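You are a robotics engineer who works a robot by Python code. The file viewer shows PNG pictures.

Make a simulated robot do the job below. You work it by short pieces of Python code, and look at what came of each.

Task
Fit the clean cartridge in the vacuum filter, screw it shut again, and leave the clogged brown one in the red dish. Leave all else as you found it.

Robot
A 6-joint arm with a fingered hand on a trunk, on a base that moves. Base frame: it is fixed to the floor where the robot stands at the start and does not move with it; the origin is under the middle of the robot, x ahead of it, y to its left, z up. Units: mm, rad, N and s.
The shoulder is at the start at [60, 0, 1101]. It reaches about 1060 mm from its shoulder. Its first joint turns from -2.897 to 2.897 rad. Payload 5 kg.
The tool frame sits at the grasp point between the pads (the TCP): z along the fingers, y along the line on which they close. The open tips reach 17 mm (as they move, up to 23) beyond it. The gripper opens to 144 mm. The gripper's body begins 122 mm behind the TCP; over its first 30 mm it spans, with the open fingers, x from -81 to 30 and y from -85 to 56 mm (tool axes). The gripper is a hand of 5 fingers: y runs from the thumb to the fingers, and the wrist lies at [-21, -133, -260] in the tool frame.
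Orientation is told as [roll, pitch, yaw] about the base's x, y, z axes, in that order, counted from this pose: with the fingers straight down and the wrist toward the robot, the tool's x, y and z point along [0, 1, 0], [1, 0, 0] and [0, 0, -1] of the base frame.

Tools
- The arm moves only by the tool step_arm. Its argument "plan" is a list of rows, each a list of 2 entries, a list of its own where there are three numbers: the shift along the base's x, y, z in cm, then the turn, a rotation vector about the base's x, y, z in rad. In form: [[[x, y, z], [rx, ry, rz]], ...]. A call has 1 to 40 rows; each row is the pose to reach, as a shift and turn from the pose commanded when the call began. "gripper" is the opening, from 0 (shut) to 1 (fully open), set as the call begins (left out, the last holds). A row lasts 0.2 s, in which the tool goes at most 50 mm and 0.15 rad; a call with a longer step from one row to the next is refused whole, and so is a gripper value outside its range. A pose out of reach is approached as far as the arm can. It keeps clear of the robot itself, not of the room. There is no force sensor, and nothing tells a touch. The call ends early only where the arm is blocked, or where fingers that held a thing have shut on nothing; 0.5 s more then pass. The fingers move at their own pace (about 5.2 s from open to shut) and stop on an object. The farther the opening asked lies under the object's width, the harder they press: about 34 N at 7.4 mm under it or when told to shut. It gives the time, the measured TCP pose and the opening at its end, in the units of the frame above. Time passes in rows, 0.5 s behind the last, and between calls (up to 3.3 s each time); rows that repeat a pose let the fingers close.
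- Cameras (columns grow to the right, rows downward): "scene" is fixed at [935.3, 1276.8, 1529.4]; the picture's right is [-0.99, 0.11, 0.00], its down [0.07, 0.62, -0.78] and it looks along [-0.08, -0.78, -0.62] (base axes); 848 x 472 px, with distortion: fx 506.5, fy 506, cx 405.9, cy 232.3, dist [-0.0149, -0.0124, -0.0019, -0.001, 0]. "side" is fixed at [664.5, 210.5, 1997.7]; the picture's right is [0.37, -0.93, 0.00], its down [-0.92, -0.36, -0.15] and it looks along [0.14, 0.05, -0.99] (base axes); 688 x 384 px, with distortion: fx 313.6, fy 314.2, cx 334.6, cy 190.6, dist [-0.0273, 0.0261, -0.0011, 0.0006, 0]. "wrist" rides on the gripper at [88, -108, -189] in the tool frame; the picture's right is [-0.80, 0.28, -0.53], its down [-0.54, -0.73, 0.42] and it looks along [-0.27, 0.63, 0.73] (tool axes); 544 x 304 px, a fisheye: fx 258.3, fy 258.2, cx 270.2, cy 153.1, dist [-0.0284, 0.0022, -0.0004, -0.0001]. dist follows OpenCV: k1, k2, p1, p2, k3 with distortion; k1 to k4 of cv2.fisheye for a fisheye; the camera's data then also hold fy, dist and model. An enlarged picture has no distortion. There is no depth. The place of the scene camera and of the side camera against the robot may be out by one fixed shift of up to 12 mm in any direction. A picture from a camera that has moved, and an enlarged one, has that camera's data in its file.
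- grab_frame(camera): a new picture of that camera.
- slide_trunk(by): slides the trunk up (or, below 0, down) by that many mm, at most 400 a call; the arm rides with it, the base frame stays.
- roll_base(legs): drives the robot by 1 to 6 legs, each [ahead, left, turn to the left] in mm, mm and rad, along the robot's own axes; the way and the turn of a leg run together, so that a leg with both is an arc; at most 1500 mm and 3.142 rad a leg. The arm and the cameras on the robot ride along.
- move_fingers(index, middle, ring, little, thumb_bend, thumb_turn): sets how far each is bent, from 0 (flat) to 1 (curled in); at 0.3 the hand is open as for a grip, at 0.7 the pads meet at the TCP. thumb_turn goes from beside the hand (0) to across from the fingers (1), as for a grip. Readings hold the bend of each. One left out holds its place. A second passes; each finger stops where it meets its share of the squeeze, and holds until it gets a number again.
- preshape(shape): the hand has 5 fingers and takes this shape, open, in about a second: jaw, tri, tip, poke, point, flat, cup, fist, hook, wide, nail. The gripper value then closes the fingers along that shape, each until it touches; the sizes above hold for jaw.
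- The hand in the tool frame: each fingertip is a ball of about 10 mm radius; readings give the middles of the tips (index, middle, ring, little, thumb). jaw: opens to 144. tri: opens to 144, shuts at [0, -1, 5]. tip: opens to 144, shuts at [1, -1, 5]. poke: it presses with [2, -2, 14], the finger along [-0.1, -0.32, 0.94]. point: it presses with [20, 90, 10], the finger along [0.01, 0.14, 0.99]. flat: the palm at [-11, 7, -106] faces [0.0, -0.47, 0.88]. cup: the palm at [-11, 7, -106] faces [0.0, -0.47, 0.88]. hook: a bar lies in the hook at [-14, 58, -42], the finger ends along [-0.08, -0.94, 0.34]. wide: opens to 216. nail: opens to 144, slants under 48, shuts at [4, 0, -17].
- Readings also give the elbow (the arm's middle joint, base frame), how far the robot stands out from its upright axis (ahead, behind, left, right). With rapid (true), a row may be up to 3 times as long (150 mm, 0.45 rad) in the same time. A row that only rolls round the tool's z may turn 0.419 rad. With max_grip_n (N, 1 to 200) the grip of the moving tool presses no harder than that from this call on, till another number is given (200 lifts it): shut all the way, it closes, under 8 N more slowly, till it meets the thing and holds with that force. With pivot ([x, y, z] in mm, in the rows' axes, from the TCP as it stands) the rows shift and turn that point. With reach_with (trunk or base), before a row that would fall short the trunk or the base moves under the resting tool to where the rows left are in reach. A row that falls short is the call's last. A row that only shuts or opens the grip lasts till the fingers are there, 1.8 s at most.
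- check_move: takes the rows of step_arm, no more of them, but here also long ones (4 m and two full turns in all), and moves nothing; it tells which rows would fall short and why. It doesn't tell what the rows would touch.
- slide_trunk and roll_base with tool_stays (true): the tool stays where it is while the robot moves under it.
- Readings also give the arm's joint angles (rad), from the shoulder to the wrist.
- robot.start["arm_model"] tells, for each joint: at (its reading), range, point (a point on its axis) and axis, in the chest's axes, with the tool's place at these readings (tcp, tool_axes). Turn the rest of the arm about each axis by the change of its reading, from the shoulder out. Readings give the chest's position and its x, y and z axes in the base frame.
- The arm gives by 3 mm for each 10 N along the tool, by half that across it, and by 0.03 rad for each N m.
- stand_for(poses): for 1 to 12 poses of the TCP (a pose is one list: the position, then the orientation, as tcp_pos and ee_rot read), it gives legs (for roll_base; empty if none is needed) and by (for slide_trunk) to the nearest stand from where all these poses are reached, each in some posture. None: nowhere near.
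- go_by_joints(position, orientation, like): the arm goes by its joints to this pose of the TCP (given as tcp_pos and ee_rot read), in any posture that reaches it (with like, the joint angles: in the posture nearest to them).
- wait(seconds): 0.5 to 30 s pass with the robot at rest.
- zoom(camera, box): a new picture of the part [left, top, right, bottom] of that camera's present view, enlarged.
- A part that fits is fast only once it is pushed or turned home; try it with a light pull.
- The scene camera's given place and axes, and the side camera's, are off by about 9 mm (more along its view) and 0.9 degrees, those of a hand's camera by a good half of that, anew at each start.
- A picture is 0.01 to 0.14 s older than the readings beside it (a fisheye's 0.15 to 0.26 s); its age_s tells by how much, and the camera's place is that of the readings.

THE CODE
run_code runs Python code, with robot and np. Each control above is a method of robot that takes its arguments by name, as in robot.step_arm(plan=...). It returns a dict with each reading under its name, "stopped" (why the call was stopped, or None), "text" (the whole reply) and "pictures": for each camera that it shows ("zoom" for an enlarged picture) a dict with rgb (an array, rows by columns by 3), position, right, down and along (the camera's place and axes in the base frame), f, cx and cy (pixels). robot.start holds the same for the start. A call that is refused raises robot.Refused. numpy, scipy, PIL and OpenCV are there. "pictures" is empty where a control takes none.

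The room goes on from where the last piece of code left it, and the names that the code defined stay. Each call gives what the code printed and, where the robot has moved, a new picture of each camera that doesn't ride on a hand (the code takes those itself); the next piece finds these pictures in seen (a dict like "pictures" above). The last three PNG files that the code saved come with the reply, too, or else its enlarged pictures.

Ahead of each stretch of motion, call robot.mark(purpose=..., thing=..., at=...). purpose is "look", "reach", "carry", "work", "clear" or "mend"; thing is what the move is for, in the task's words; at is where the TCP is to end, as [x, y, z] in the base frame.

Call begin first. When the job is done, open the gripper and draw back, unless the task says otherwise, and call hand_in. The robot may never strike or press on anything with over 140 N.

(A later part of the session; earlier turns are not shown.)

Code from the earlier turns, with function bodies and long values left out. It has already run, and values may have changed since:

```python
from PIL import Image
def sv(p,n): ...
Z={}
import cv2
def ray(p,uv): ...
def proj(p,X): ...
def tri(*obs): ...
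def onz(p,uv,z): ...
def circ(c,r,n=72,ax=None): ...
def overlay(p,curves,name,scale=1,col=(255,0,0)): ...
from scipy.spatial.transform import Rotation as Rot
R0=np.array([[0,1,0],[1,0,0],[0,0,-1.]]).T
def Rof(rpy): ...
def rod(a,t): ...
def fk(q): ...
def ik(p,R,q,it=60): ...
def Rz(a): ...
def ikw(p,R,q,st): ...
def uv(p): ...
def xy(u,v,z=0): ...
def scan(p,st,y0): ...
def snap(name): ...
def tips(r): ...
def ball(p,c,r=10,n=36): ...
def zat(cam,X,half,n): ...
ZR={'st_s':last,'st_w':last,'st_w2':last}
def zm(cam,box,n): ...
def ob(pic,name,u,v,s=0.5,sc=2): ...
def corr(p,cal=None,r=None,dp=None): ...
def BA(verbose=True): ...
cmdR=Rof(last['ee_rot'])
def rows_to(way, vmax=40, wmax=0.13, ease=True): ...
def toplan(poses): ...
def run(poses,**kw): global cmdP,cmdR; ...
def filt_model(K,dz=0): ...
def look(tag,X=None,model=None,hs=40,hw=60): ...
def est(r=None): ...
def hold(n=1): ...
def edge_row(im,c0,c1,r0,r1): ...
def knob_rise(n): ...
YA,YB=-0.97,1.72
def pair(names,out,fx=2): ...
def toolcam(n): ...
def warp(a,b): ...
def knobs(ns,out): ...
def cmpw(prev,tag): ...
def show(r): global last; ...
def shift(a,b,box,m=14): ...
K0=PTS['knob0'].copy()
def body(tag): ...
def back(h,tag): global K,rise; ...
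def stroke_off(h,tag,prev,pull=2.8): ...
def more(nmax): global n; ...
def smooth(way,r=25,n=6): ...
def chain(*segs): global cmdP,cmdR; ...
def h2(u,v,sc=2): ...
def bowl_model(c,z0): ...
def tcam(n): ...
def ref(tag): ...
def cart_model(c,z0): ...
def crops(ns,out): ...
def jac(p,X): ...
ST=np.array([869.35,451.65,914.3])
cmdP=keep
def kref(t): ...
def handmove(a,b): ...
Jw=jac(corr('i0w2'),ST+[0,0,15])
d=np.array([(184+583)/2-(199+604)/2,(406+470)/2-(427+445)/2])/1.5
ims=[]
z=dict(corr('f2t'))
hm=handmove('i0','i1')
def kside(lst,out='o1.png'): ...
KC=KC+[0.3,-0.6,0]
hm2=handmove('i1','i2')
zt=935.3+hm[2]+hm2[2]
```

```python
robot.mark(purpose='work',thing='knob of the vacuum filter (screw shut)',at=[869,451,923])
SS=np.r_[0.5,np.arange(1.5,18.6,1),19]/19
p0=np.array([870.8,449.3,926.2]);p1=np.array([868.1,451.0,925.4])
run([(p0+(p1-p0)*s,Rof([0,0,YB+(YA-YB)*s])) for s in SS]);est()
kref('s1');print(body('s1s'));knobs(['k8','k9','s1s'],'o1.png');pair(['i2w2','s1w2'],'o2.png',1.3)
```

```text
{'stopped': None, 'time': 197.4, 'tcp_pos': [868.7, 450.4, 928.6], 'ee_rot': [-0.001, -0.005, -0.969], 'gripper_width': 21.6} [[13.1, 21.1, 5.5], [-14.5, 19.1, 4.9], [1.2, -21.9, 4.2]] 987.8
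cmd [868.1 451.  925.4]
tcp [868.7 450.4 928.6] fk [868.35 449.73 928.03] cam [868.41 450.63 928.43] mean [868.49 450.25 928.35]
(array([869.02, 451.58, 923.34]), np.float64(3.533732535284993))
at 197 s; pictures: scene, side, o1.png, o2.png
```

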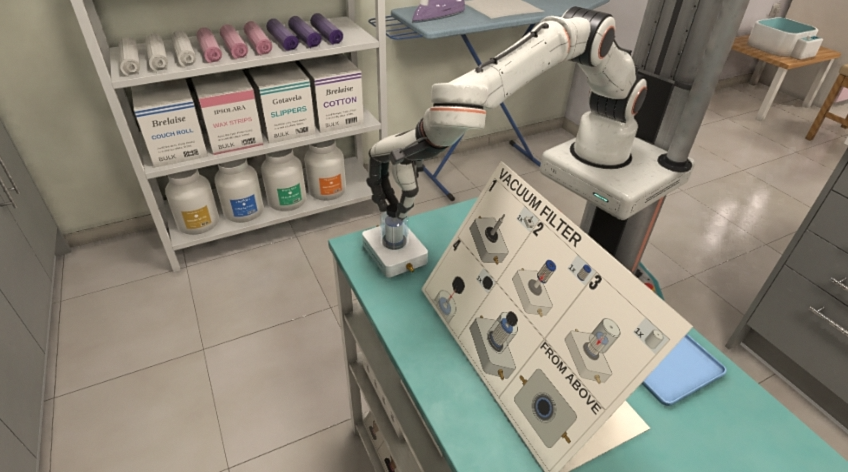

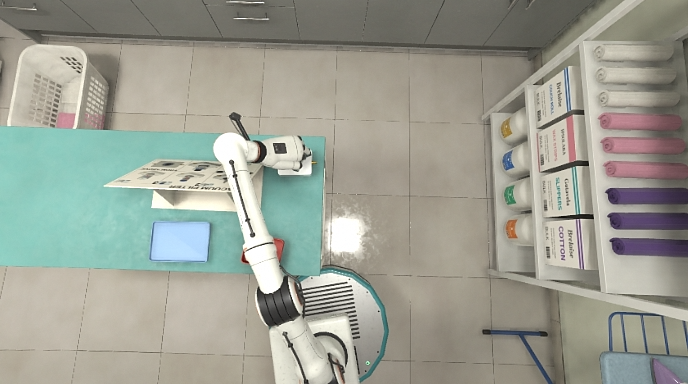

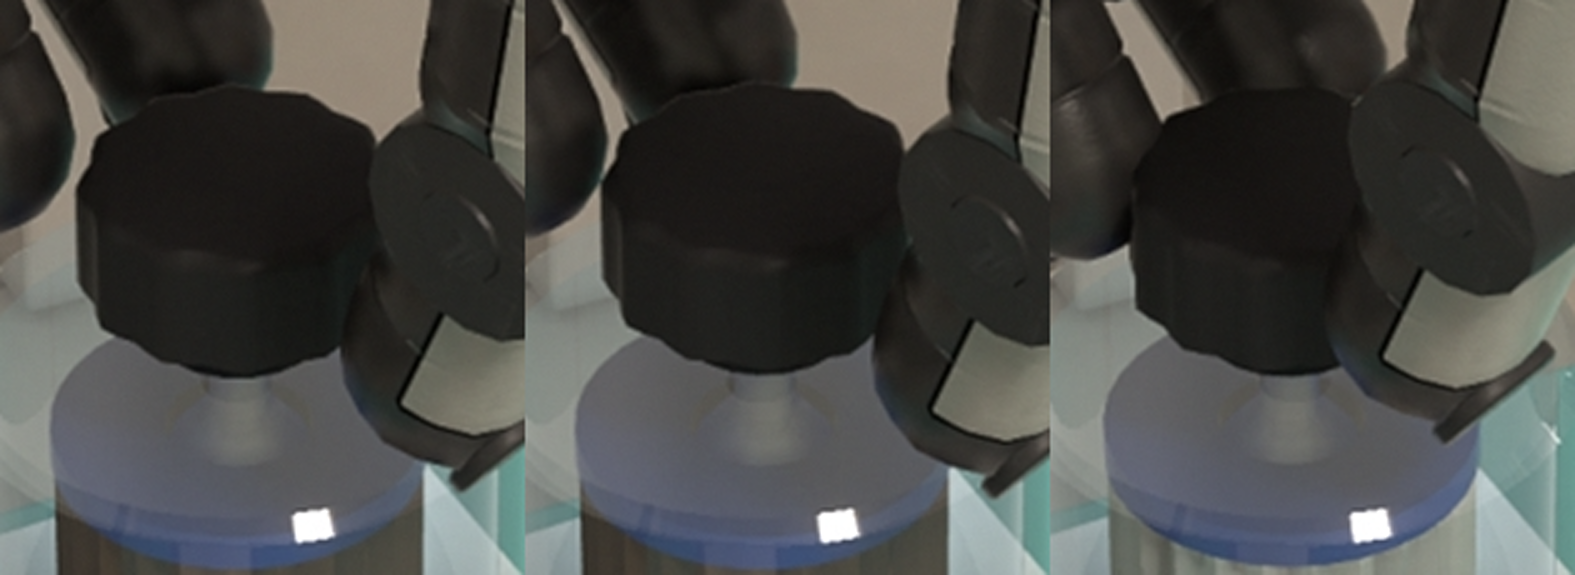

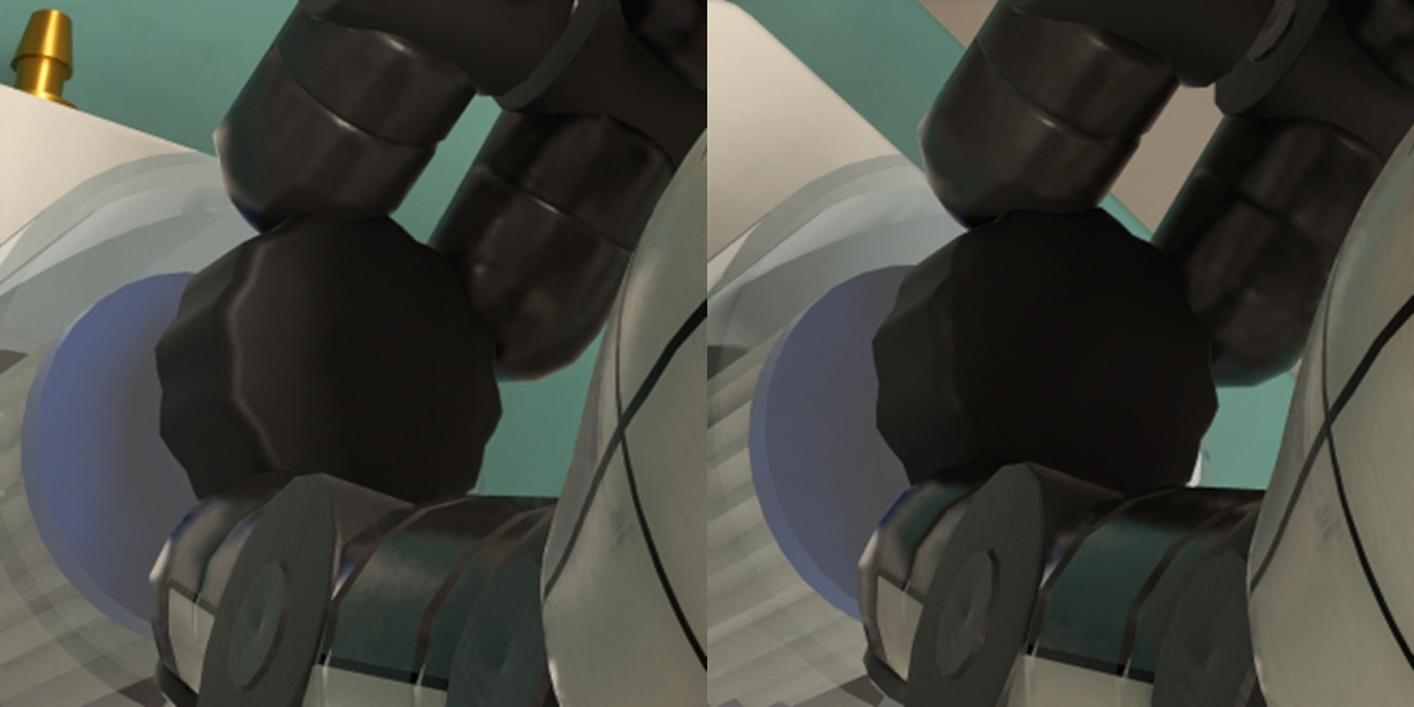

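```python
PB=np.array([869.2,449.7,0]);PA=np.array([868.5,451.0,0])
def rewind(h,yb=YB):
    y0=Rot.from_matrix(cmdR@R0.T).as_euler('xyz')[2]
    p=np.array([cmdP[0],cmdP[1],923.6+h]);pb=PA+(PB-PA)*(yb-YA)/(YB-YA)+[0,0,923.6+h];n_=int(np.ceil((yb-y0)/0.145))
    run([(p,cmdR.copy())]*3+[(p+(pb-p)*s,Rof([0,0,y0+(yb-y0)*s])) for s in np.arange(1,n_+1)/n_],gripper=0.26)
def stroke_on(h,tag):
    p0=PB+[0,0,923.6+h];p1=PA+[0,0,923.6+h-1.4]
    run([(p0,Rof([0,0,YB]))]*2+[(p0+(p1-p0)*s,Rof([0,0,YB+(YA-YB)*s])) for s in SS],gripper=0.0,max_grip_n=25)
    kref(tag);Kb,r=body(tag+'s');print('>>>',tag,Kb,round(r,2));return Kb,r
m=1;h=3.53
while m<4:
    rewind(h);m+=1;Kb,r=stroke_on(h,f's{m}');ok=0.2<h-r<0.7 and np.linalg.norm(Kb[:2]-[869.02,451.58])<1;h=r
    if not ok: break
knobs([f's{i}s' for i in range(max(1,m-2),m+1)],'o1.png');pair([f's{m-1}w2',f's{m}w2'],'o2.png',1.2)
```

```text
{'stopped': None, 'time': 202.5, 'tcp_pos': [868.7, 450.7, 927.5], 'ee_rot': [-0.001, 0.001, 1.719], 'gripper_width': 39.3} [[12.0, 28.9, 6.2], [-11.7, 28.9, 5.7], [-0.3, -30.3, 3.9]] 987.1
cmd [869.2  449.7  927.13]
{'stopped': None, 'time': 208.2, 'tcp_pos': [870.7, 451.4, 927.3], 'ee_rot': [0.004, -0.009, -0.972], 'gripper_width': 21.3} [[13.4, 18.9, 5.9], [-12.1, 18.9, 5.9], [1.6, -22.8, 4.3]] 987.1
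cmd [868.5  451.   925.73]
>>> s2 [869.01 451.58 923.34] 3.06
{'stopped': None, 'time': 213.9, 'tcp_pos': [869.6, 450.7, 925.4], 'ee_rot': [-0.004, 0.0, 1.724], 'gripper_width': 39.6} [[12.5, 29.3, 4.7], [-13.4, 29.1, 5.0], [0.5, -30.5, 3.7]] 987.1
cmd [869.2  449.7  926.66]
{'stopped': None, 'time': 219.8, 'tcp_pos': [871.8, 450.9, 924.8], 'ee_rot': [0.008, -0.001, -0.969], 'gripper_width': 21.7} [[12.8, 18.2, 6.0], [-13.2, 20.0, 4.8], [-0.3, -22.9, 5.0]] 987.1
cmd [868.5  451.   925.26]
>>> s3 [869.01 451.58 923.34] 2.72
{'stopped': None, 'time': 224.8, 'tcp_pos': [869.4, 451.0, 924.1], 'ee_rot': [0.001, 0.003, 1.723], 'gripper_width': 39.4} [[12.0, 28.3, 5.6], [-11.6, 28.6, 4.7], [-0.5, -29.3, 3.9]] 987.1
cmd [869.2  449.7  926.32]
{'stopped': None, 'time': 230.7, 'tcp_pos': [871.7, 451.3, 926.3], 'ee_rot': [0.009, -0.007, -0.971], 'gripper_width': 22.3} [[13.2, 18.0, 6.0], [-12.3, 20.2, 5.0], [1.2, -22.9, 3.2]] 987.1
cmd [868.5  451.   924.92]
>>> s4 [869.01 451.58 923.34] 2.21
at 231 s; pictures: scene, side, o1.png, o2.png
```

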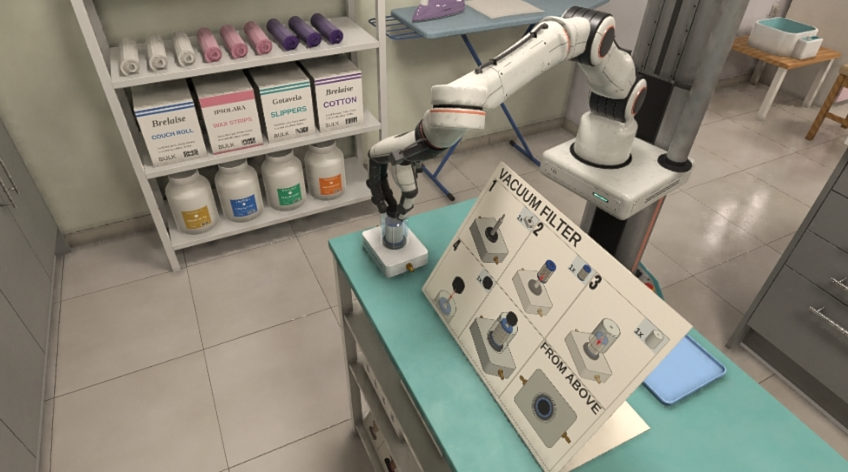

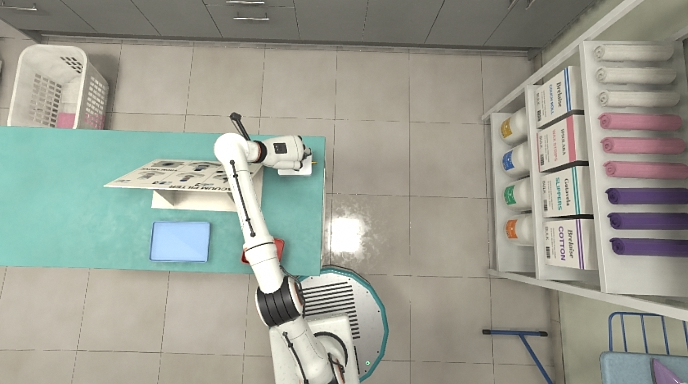

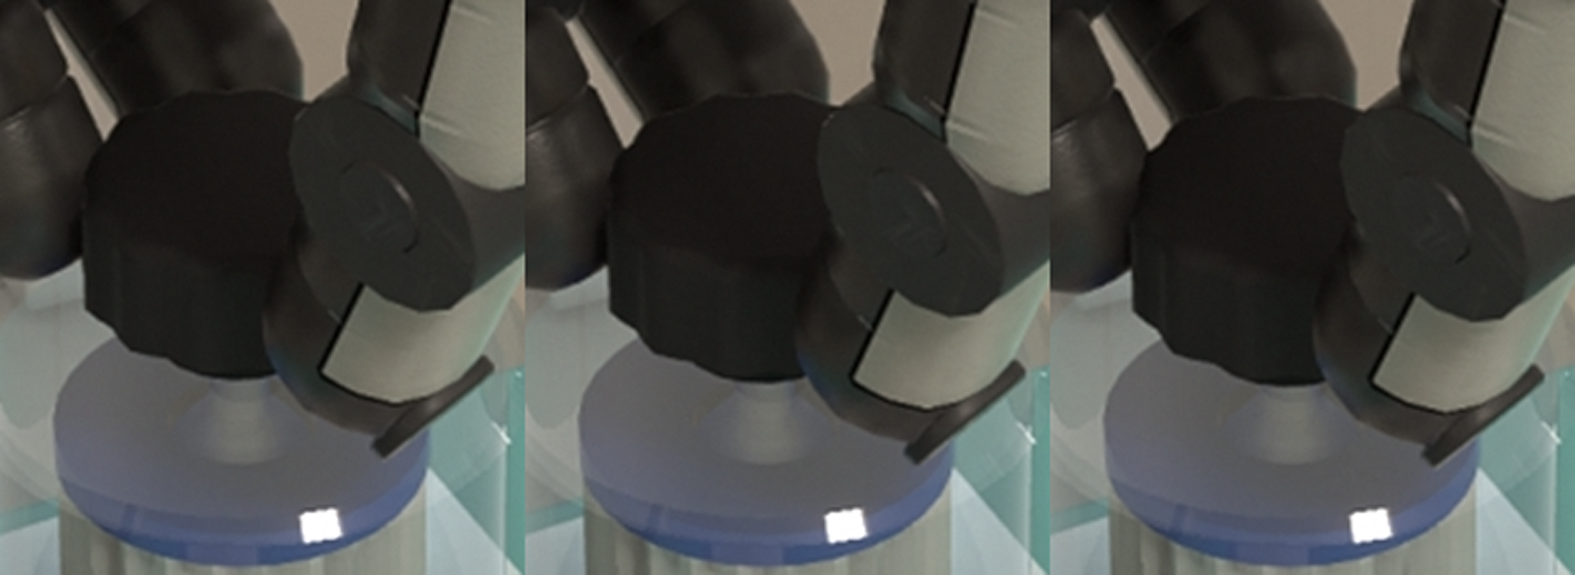

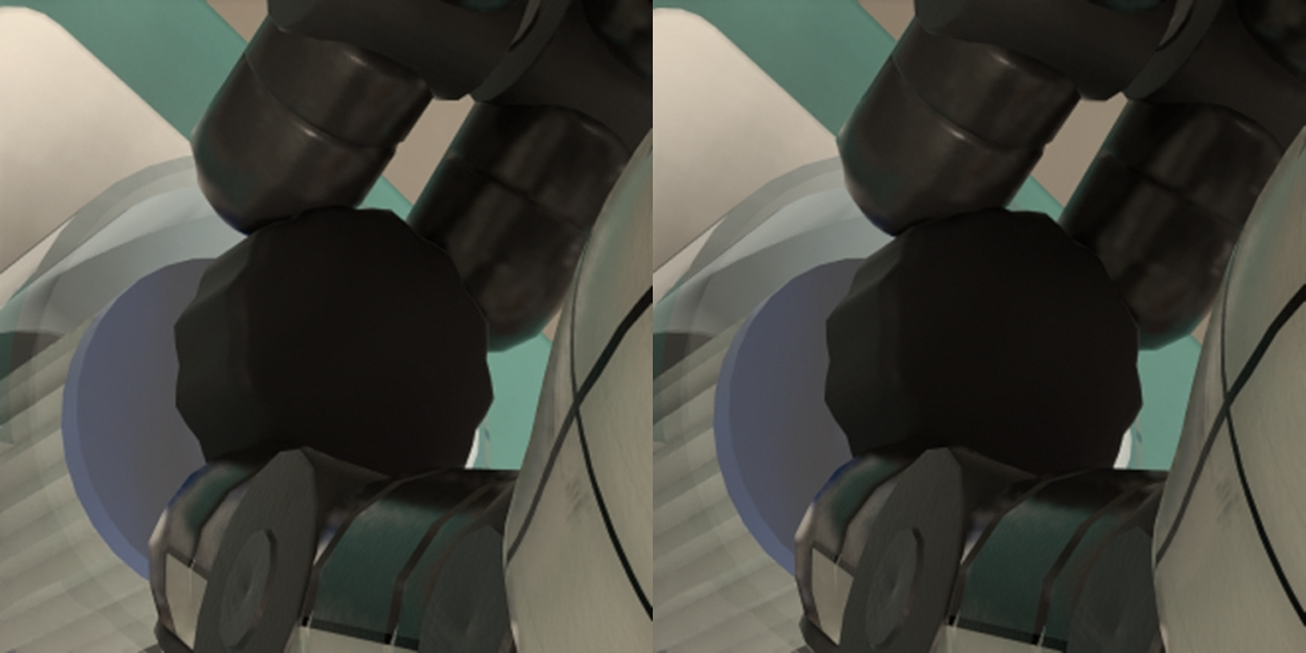

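```python
PB=np.array([871.0,449.4,0])
while m<8 and h>0.7:
    rewind(h);m+=1;Kb,r=stroke_on(h,f's{m}');ok=0.2<h-r<0.7 and np.linalg.norm(Kb[:2]-[869.02,451.58])<1;h=r
    if not ok: break
knobs([f's{m-1}s',f's{m}s','k1'],'o1.png');pair([f's{m-1}w2',f's{m}w2'],'o2.png',1.2)
print([shift(Z['b6_k']['rgb'],Z[f's{m}s']['rgb'],b) for b in [(145,250,260,440),(620,360,710,460)]])
```

```text
{'stopped': None, 'time': 236.6, 'tcp_pos': [872.3, 450.4, 926.4], 'ee_rot': [0.002, -0.001, 1.719], 'gripper_width': 38.7} [[12.8, 28.7, 5.4], [-12.9, 28.5, 5.0], [0.0, -29.8, 4.7]] 987.1
cmd [871.   449.4  925.81]
{'stopped': None, 'time': 242.5, 'tcp_pos': [869.4, 449.6, 925.1], 'ee_rot': [0.002, -0.004, -0.973], 'gripper_width': 21.5} [[11.9, 19.8, 5.6], [-13.3, 17.9, 5.8], [0.6, -24.0, 3.1]] 987.9
cmd [868.5  451.   924.41]
>>> s5 [869.01 451.61 923.34] 1.8
{'stopped': None, 'time': 247.3, 'tcp_pos': [872.5, 450.0, 925.7], 'ee_rot': [-0.003, 0.0, 1.722], 'gripper_width': 39.8} [[11.7, 29.4, 5.5], [-11.3, 28.9, 4.7], [0.4, -29.8, 3.5]] 987.1
cmd [871.  449.4 925.4]
{'stopped': None, 'time': 253.2, 'tcp_pos': [868.3, 448.9, 923.7], 'ee_rot': [0.003, 0.001, -0.973], 'gripper_width': 22.2} [[12.1, 21.2, 4.5], [-13.3, 17.9, 5.1], [-0.8, -21.9, 2.9]] 987.3
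cmd [868.5 451.  924. ]
>>> s6 [869.01 451.64 923.34] 1.45
{'stopped': None, 'time': 258.0, 'tcp_pos': [871.3, 449.5, 924.7], 'ee_rot': [-0.001, 0.001, 1.723], 'gripper_width': 36.0} [[12.9, 28.6, 6.4], [-13.0, 28.3, 4.8], [0.5, -29.7, 5.3]] 987.5
cmd [871.   449.4  925.05]
{'stopped': None, 'time': 263.6, 'tcp_pos': [869.3, 451.1, 923.8], 'ee_rot': [0.001, 0.0, -0.975], 'gripper_width': 22.1} [[13.3, 21.7, 5.9], [-13.1, 19.7, 4.8], [0.5, -21.8, 4.5]] 987.5
cmd [868.5  451.   923.65]
>>> s7 [868.94 451.71 923.34] 1.07
{'stopped': None, 'time': 268.4, 'tcp_pos': [871.1, 449.2, 925.8], 'ee_rot': [-0.006, 0.001, 1.723], 'gripper_width': 38.9} [[12.5, 29.5, 6.0], [-12.5, 29.9, 6.5], [0.0, -29.6, 3.4]] 987.5
cmd [871.   449.4  924.67]
{'stopped': None, 'time': 274.0, 'tcp_pos': [868.6, 451.3, 923.8], 'ee_rot': [0.005, 0.0, -0.972], 'gripper_width': 23.0} [[11.8, 20.1, 4.7], [-13.6, 18.9, 5.4], [0.5, -22.6, 2.8]] 988.1
cmd [868.5  451.   923.27]
>>> s8 [868.95 451.74 923.34] 0.72
[array([ 0.37, -0.2 ,  0.96]), array([-0.16,  0.38,  0.98])]
at 274 s; pictures: scene, side, o1.png, o2.png
```

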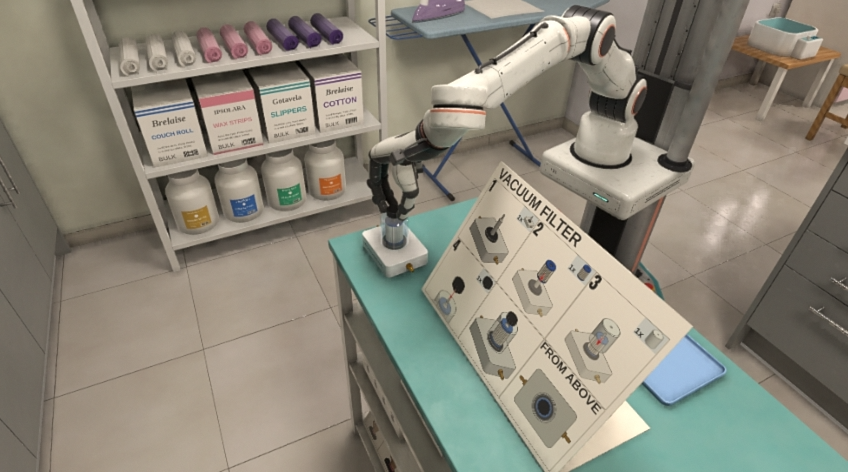

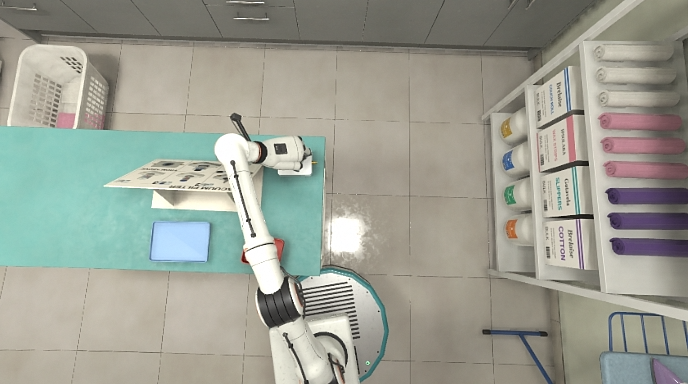

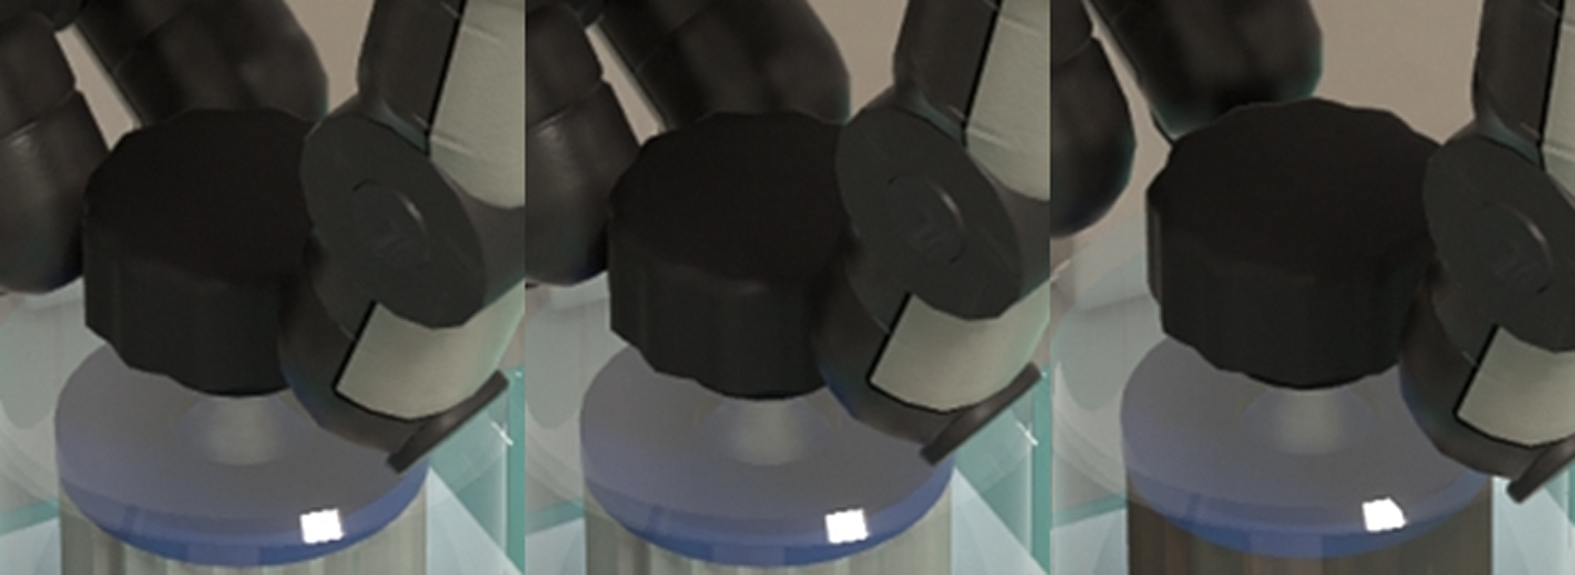

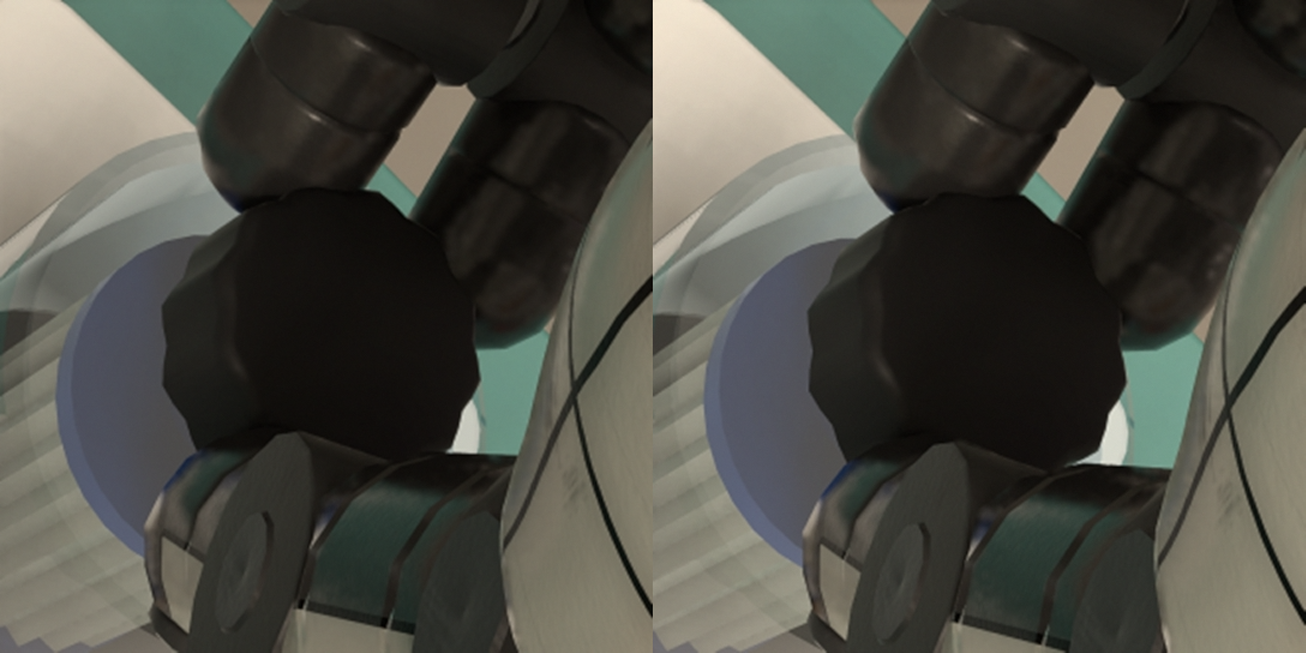

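```python
def bodyturn(tag):
    z=corr('b6_k');pts=[]
    for b in [(145,250,260,440),(620,360,710,460)]:
        c=np.array([(b[0]+b[2])/2,(b[1]+b[3])/2]) if b[0]>300 else np.array([165.,290.]);s=shift(Z['b6_k']['rgb'],Z[tag]['rgb'],b,40)
        pts.append((onz(z,c,838),onz(z,c+s[:2],838),s[2]))
    a=pts[1][0]-pts[0][0];b=pts[1][1]-pts[0][1]
    return round(float(np.degrees(np.arctan2(np.cross(a,b)[2],a@b))),2),round(float(min(pts[0][2],pts[1][2])),2)
print(bodyturn('f2s'),bodyturn('s8s'))
rewind(h);m+=1;Kb,r=stroke_on(h,f's{m}');h=r;print(bodyturn(f's{m}s'))
knobs([f's{m-1}s',f's{m}s','f2s'],'o1.png');pair([f's{m-1}w2',f's{m}w2'],'o2.png',1.2)
```

```text
(-1.73, 0.69) (-0.11, 0.96)
{'stopped': None, 'time': 278.9, 'tcp_pos': [871.2, 448.7, 924.3], 'ee_rot': [-0.004, 0.003, 1.725], 'gripper_width': 37.0} [[11.8, 28.8, 5.9], [-11.5, 29.0, 4.3], [-0.4, -29.9, 4.2]] 987.4
cmd [871.   449.4  924.32]
{'stopped': None, 'time': 284.4, 'tcp_pos': [869.1, 451.3, 923.0], 'ee_rot': [0.002, 0.0, -0.966], 'gripper_width': 20.5} [[12.3, 19.7, 5.6], [-11.9, 20.8, 4.6], [-0.8, -23.1, 4.4]] 987.4
cmd [868.5  451.   922.92]
>>> s9 [868.95 451.75 923.34] 0.14
(-0.12, 0.96)
at 284 s; pictures: scene, side, o1.png, o2.png
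```

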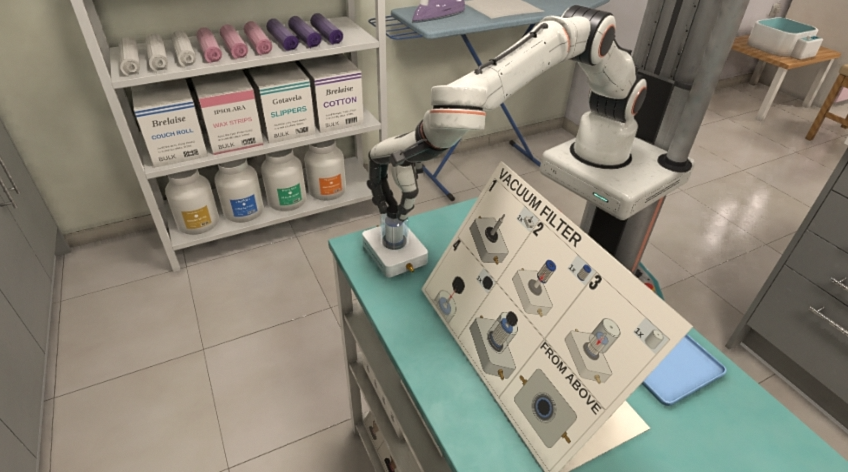

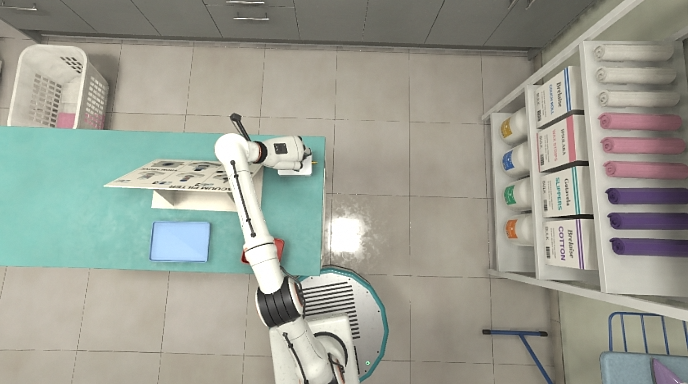

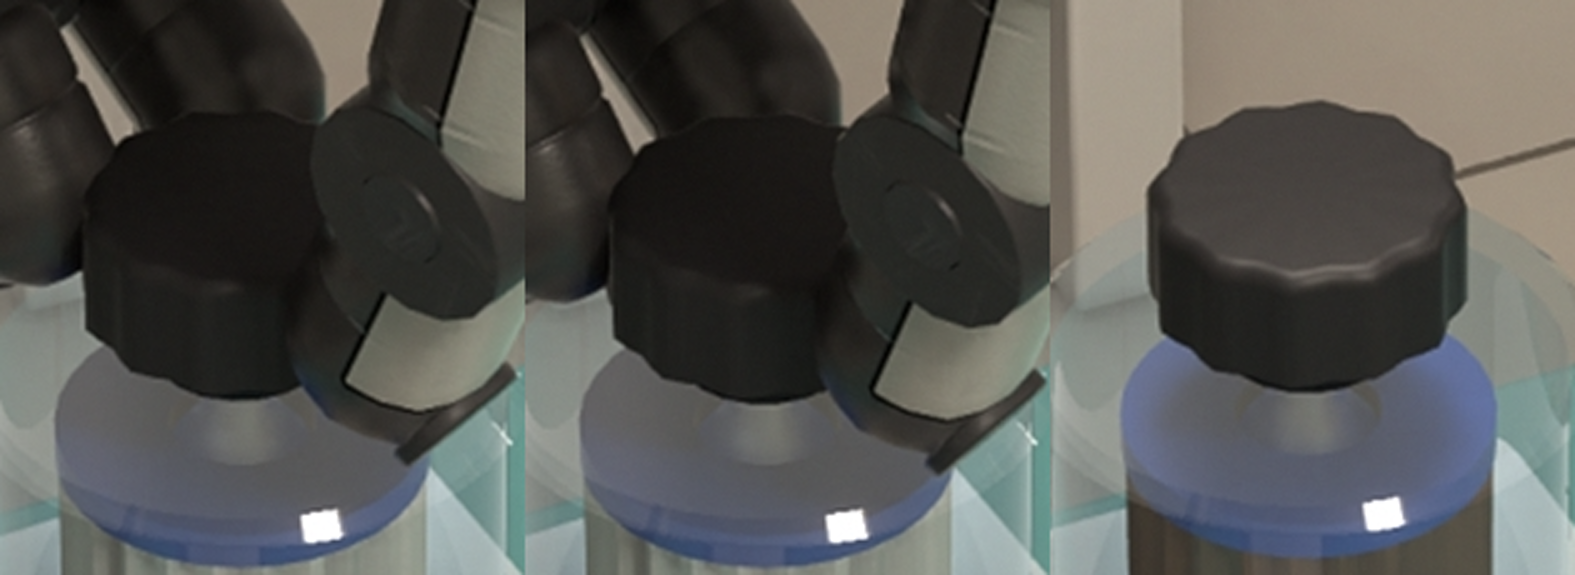

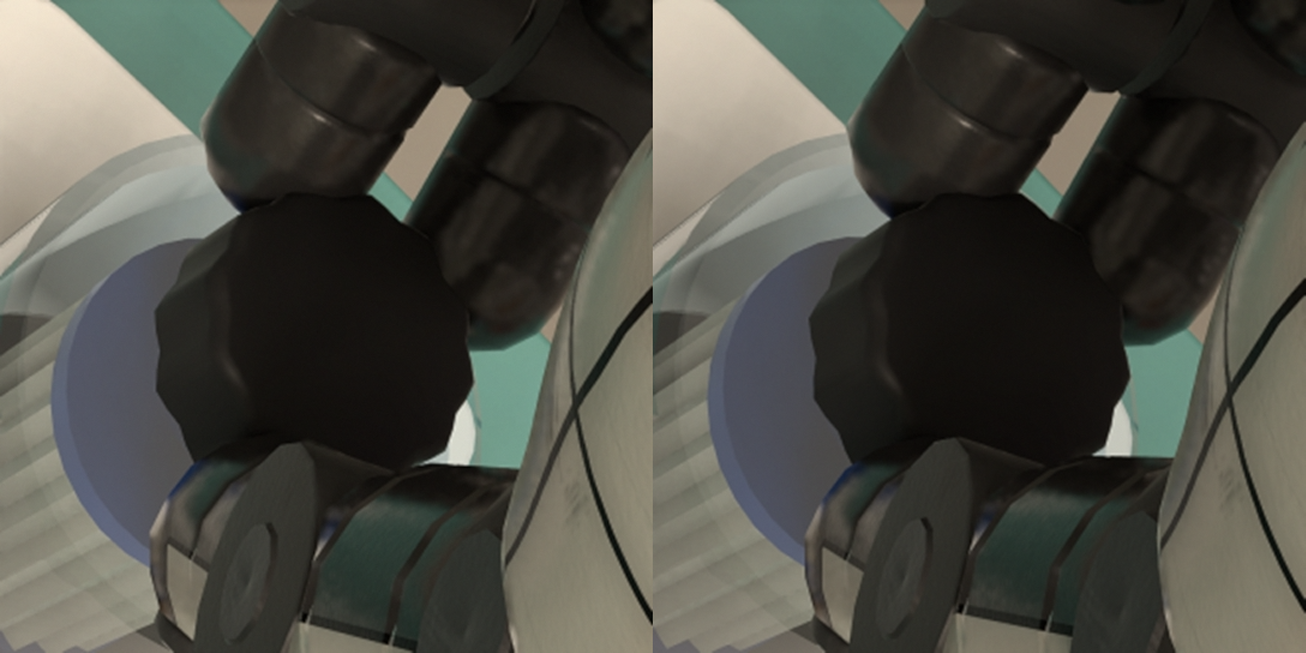

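```python
rewind(0.2)
p0=PB+[0,0,923.8];p1=PA+[0,0,923.8]
run([(p0,Rof([0,0,YB]))]*2,gripper=0.0,max_grip_n=30);kref('z0')
def slip(a,b):
    l=shift(Z[a+'w2']['rgb'],Z[b+'w2']['rgb'],(115,240,165,350),26);r=shift(Z[a+'w2']['rgb'],Z[b+'w2']['rgb'],(365,290,405,375),26)
    return round(float(np.degrees((l[1]-r[1])/265)),1),l,r
yz=YB;j=0
def tighten(d=0.2):
    global yz,j
    rows=[]
    for y in (yz-d/2,yz-d):
        s=(YB-y)/(YB-YA);rows.append((p0+(p1-p0)*s-[0,0,2.2],Rof([0,0,y])))
    run(rows);yz-=d;j+=1;kref(f'z{j}')
    bt=bodyturn(f'z{j}s');sl=slip(f'z{j-1}',f'z{j}');print('>>>',j,round(yz,2),'yaw lag',round(last['ee_rot'][2]-yz,3),'body',bt,'slip',sl)
    return bt,sl
while yz>YA+0.2:
    bt,sl=tighten()
    if abs(bt[0]+0.12)>0.6 or bt[1]<0.6 or abs(sl[0])>3.5 or last['ee_rot'][2]-yz>0.015 or last['stopped']: break
pair([f'z{max(0,j-2)}w2',f'z{j-1}w2',f'z{j}w2'],'o1.png',1);pair([f'z{j}s'],'o2.png',1.5)
```

```text
{'stopped': None, 'time': 290.1, 'tcp_pos': [871.5, 450.5, 923.4], 'ee_rot': [-0.005, 0.0, 1.719], 'gripper_width': 37.3} [[13.3, 28.5, 4.2], [-12.5, 30.0, 6.0], [-0.5, -30.1, 4.0]] 987.4
cmd [871.  449.4 923.8]
{'stopped': None, 'time': 291.8, 'tcp_pos': [871.4, 450.8, 922.5], 'ee_rot': [0.002, 0.0, 1.716], 'gripper_width': 21.2} [[13.0, 20.8, 6.2], [-12.9, 19.9, 5.0], [0.1, -23.2, 3.9]] 987.4
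cmd [871.  449.4 923.8]
{'stopped': None, 'time': 292.6, 'tcp_pos': [871.8, 449.5, 922.6], 'ee_rot': [0.004, 0.004, 1.522], 'gripper_width': 20.4} [[12.1, 19.4, 4.9], [-12.4, 18.2, 4.3], [0.1, -23.2, 3.9]] 987.4
cmd [870.81 449.52 921.6 ]
>>> 1 1.52 yaw lag 0.002 body (-0.13, 0.85) slip (0.6, array([4.13, 2.99, 0.98]), array([5.2 , 0.33, 0.91]))
{'stopped': None, 'time': 293.3, 'tcp_pos': [871.5, 449.5, 922.6], 'ee_rot': [0.005, 0.004, 1.318], 'gripper_width': 20.5} [[12.1, 19.4, 4.9], [-12.4, 18.2, 4.3], [-0.9, -23.6, 3.9]] 987.3
cmd [870.63 449.64 921.6 ]
>>> 2 1.32 yaw lag -0.002 body (-0.12, 0.91) slip (0.2, array([2.05, 2.11, 0.98]), array([2.24, 1.07, 0.97]))
{'stopped': None, 'time': 294.0, 'tcp_pos': [871.3, 449.3, 922.1], 'ee_rot': [0.001, 0.001, 1.123], 'gripper_width': 20.5} [[12.1, 19.4, 4.9], [-12.4, 18.2, 4.3], [-0.9, -23.6, 3.9]] 987.1
cmd [870.44 449.76 921.6 ]
>>> 3 1.12 yaw lag 0.003 body (-0.12, 0.94) slip (0.3, array([0.16, 1.24, 0.98]), array([ 0.76, -0.22,  0.99]))
{'stopped': None, 'time': 294.7, 'tcp_pos': [871.0, 449.2, 922.0], 'ee_rot': [0.002, 0.001, 0.923], 'gripper_width': 20.5} [[12.1, 19.4, 4.9], [-12.4, 18.2, 4.3], [-0.9, -23.6, 3.9]] 987.1
cmd [870.26 449.88 921.6 ]
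>>> 4 0.92 yaw lag 0.003 body (-0.11, 0.95) slip (0.4, array([1.01, 4.16, 0.98]), array([1.31, 2.46, 0.97]))
{'stopped': None, 'time': 295.4, 'tcp_pos': [870.8, 449.6, 922.0], 'ee_rot': [0.003, -0.005, 0.723], 'gripper_width': 20.0} [[12.0, 18.9, 4.8], [-12.4, 18.2, 4.3], [-1.2, -23.1, 3.7]] 987.1
cmd [870.07 449.99 921.6 ]
>>> 5 0.72 yaw lag 0.003 body (-0.11, 0.95) slip (0.0, array([1.07, 0.43, 0.98]), array([1.22, 0.27, 0.99]))
{'stopped': None, 'time': 296.1, 'tcp_pos': [870.8, 449.1, 922.0], 'ee_rot': [0.002, -0.006, 0.523], 'gripper_width': 19.9} [[11.8, 19.4, 4.9], [-12.4, 18.2, 4.3], [-0.9, -22.5, 4.0]] 987.1
cmd [869.88 450.11 921.6 ]
>>> 6 0.52 yaw lag 0.003 body (-0.26, 0.95) slip (-0.4, array([-0.71, -0.65,  0.97]), array([-0.71,  1.35,  0.98]))
{'stopped': None, 'time': 296.8, 'tcp_pos': [870.8, 449.5, 921.9], 'ee_rot': [0.002, 0.003, 0.324], 'gripper_width': 19.9} [[11.9, 19.4, 5.1], [-12.4, 18.2, 4.3], [-0.9, -22.5, 4.0]] 987.1
cmd [869.7  450.23 921.6 ]
>>> 7 0.32 yaw lag 0.004 body (-0.27, 0.94) slip (0.4, array([0.71, 2.16, 0.97]), array([0.88, 0.37, 0.97]))
{'stopped': None, 'time': 297.5, 'tcp_pos': [869.1, 449.6, 923.1], 'ee_rot': [0.005, 0.0, 0.122], 'gripper_width': 19.9} [[11.9, 19.4, 5.1], [-12.4, 18.2, 4.3], [-2.6, -22.9, 3.0]] 987.0
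cmd [869.51 450.35 921.6 ]
>>> 8 0.12 yaw lag 0.002 body (-0.26, 0.96) slip (0.1, array([2.1 , 0.39, 0.98]), array([ 2.1 , -0.12,  0.98]))
{'stopped': None, 'time': 298.2, 'tcp_pos': [869.0, 449.7, 922.9], 'ee_rot': [0.005, 0.004, -0.084], 'gripper_width': 19.9} [[11.9, 19.4, 5.1], [-12.4, 18.2, 4.3], [-2.6, -22.9, 3.0]] 987.1
cmd [869.33 450.47 921.6 ]
>>> 9 -0.08 yaw lag -0.004 body (-0.11, 0.96) slip (0.0, array([0.27, 0.82, 0.98]), array([0.22, 0.78, 0.98]))
{'stopped': None, 'time': 299.2, 'tcp_pos': [868.8, 449.7, 922.9], 'ee_rot': [0.0, 0.002, -0.28], 'gripper_width': 19.9} [[11.6, 19.6, 5.1], [-12.4, 18.2, 4.3], [-1.0, -23.2, 4.0]] 987.1
cmd [869.14 450.59 921.6 ]
>>> 10 -0.28 yaw lag -0.0 body (-0.12, 0.95) slip (-0.6, array([-0.99, -4.48,  0.98]), array([-1.75, -1.72,  0.97]))
{'stopped': None, 'time': 300.0, 'tcp_pos': [868.6, 450.0, 922.9], 'ee_rot': [0.005, 0.001, -0.474], 'gripper_width': 19.9} [[11.6, 19.6, 5.1], [-13.1, 19.3, 4.6], [-1.0, -23.2, 4.0]] 987.1
cmd [868.96 450.71 921.6 ]
>>> 11 -0.48 yaw lag 0.006 body (-0.13, 0.95) slip (0.7, array([1.74, 2.51, 0.96]), array([ 2.01, -0.53,  0.97]))
{'stopped': None, 'time': 300.8, 'tcp_pos': [870.1, 450.0, 921.5], 'ee_rot': [0.007, -0.002, -0.676], 'gripper_width': 20.3} [[13.3, 20.6, 5.5], [-13.1, 19.3, 4.6], [-1.7, -22.9, 4.5]] 987.1
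cmd [868.77 450.83 921.6 ]
>>> 12 -0.68 yaw lag 0.004 body (-0.15, 0.96) slip (0.5, array([1.07, 0.66, 0.96]), array([ 1.26, -1.7 ,  0.97]))
{'stopped': None, 'time': 301.7, 'tcp_pos': [870.1, 450.2, 921.6], 'ee_rot': [0.001, 0.0, -0.874], 'gripper_width': 20.3} [[11.5, 19.9, 4.5], [-13.1, 19.3, 4.6], [-0.9, -22.7, 3.5]] 987.1
cmd [868.58 450.95 921.6 ]
>>> 13 -0.88 yaw lag 0.006 body (-0.15, 0.96) slip (-0.3, array([-2.22, -2.1 ,  0.98]), array([-2.74, -0.8 ,  0.96]))
at 302 s; pictures: scene, side, o1.png, o2.png
```

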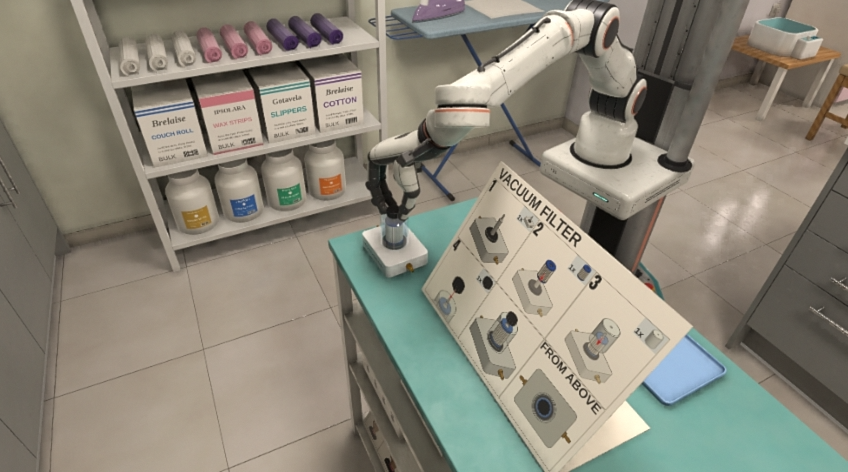

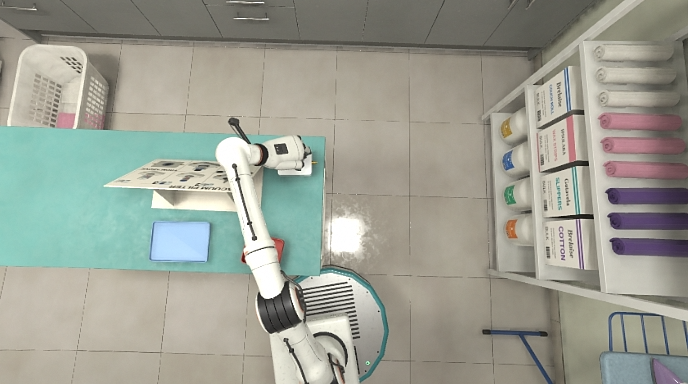

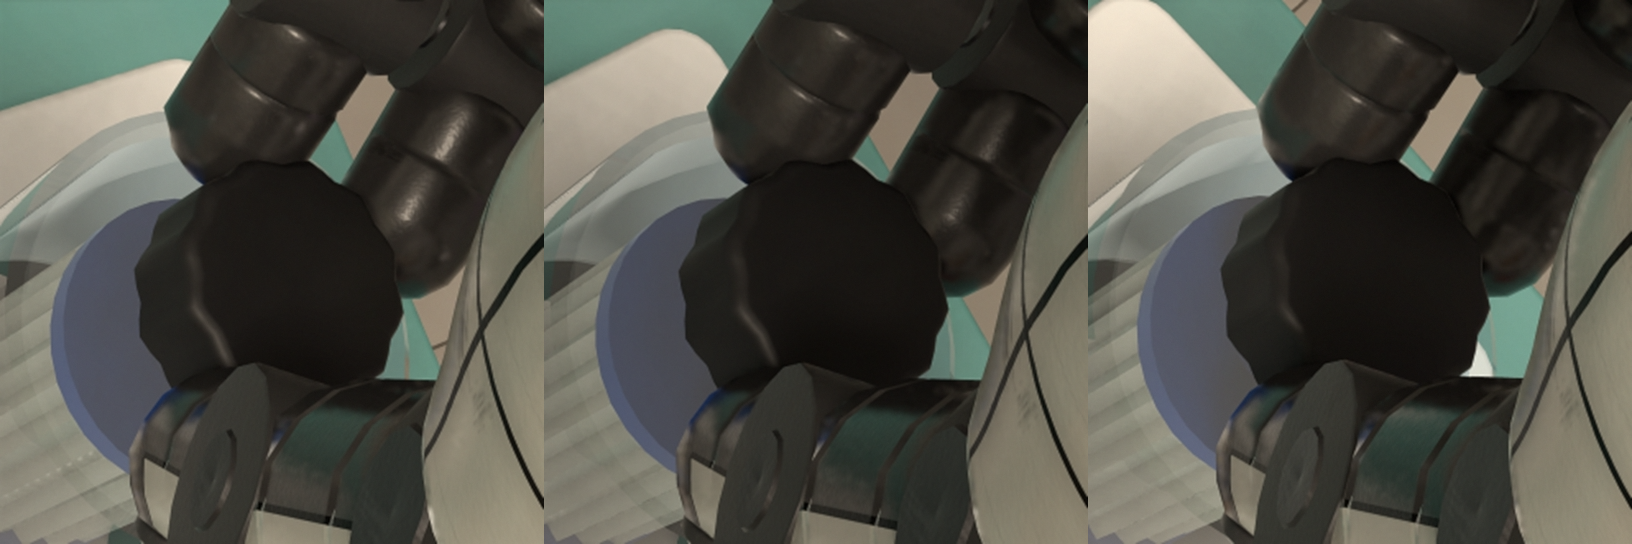

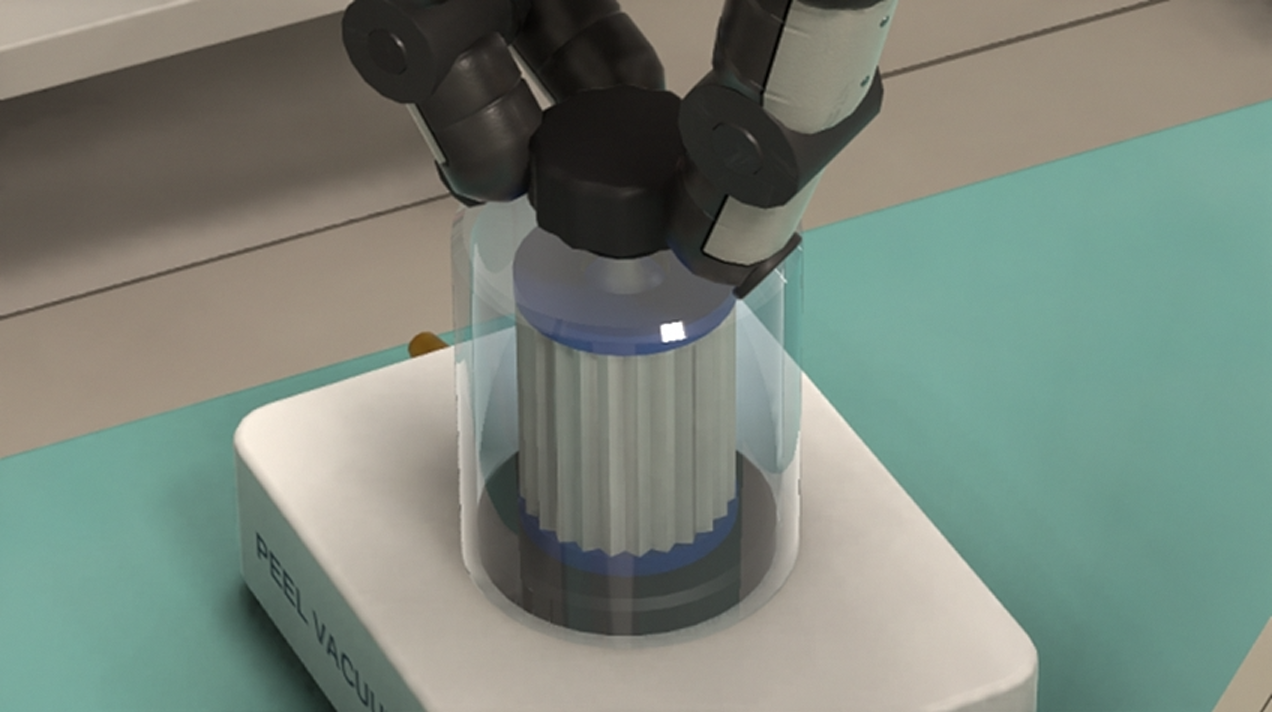

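```python
for t in ['s7s','s8s','s9s']+[f'z{i}s' for i in range(9,14)]:
    print(t,body(t),[round(edge_row(Z[t]['rgb'],c,c+8,150,185),2) for c in (403,411,419)],shift(Z['s9s']['rgb'],Z[t]['rgb'],(395,160,438,182),6))
print([round(edge_row(Z['f2s']['rgb'],c,c+8,150,185),2) for c in (411,419,427)])
ims=[]
for t,(dx,dy) in [('f2s',(0,0)),('s9s',(-7,5)),('z10s',(-7,5)),('z13s',(-7,5))]:
    ims.append((255*(Z[t]['rgb'][40+dy:240+dy,350+dx:500+dx]/255.)**0.6).astype(np.uint8))
Image.fromarray(cv2.resize(np.hstack(ims),None,fx=2.8,fy=2.8,interpolation=cv2.INTER_CUBIC)).save('o1.png')
```

```text
s7s (array([868.94, 451.71, 923.34]), np.float64(1.0702786307663819)) [167.69, 168.37, 168.02] [-0.41 -2.74  0.94]
s8s (array([868.95, 451.74, 923.34]), np.float64(0.7187341528265624)) [169.16, 169.56, 169.32] [-0.24 -1.36  0.95]
s9s (array([868.95, 451.75, 923.34]), np.float64(0.14370774228477556)) [170.42, 171.47, 170.54] [ 0. -0.  1.]
z9s (array([868.97, 451.78, 923.34]), np.float64(0.06496445807971622)) [171.4, 171.86, 171.41] [0.3  0.85 0.96]
z10s (array([868.93, 451.82, 923.34]), np.float64(0.07019931992511283)) [171.46, 171.86, 171.52] [0.46 1.02 0.96]
z11s (array([868.93, 451.85, 923.34]), np.float64(-0.05736533066494439)) [171.5, 172.42, 171.68] [0.4  1.1  0.98]
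z12s (array([868.94, 451.88, 923.34]), np.float64(-0.07211061704206895)) [171.6, 172.5, 171.69] [0.44 1.22 0.95]
z13s (array([868.94, 451.88, 923.34]), np.float64(-0.04330325076633653)) [171.63, 172.36, 171.82] [0.43 1.26 0.96]
[166.29, 166.49, 165.82]
at 302 s; pictures: o1.png
```

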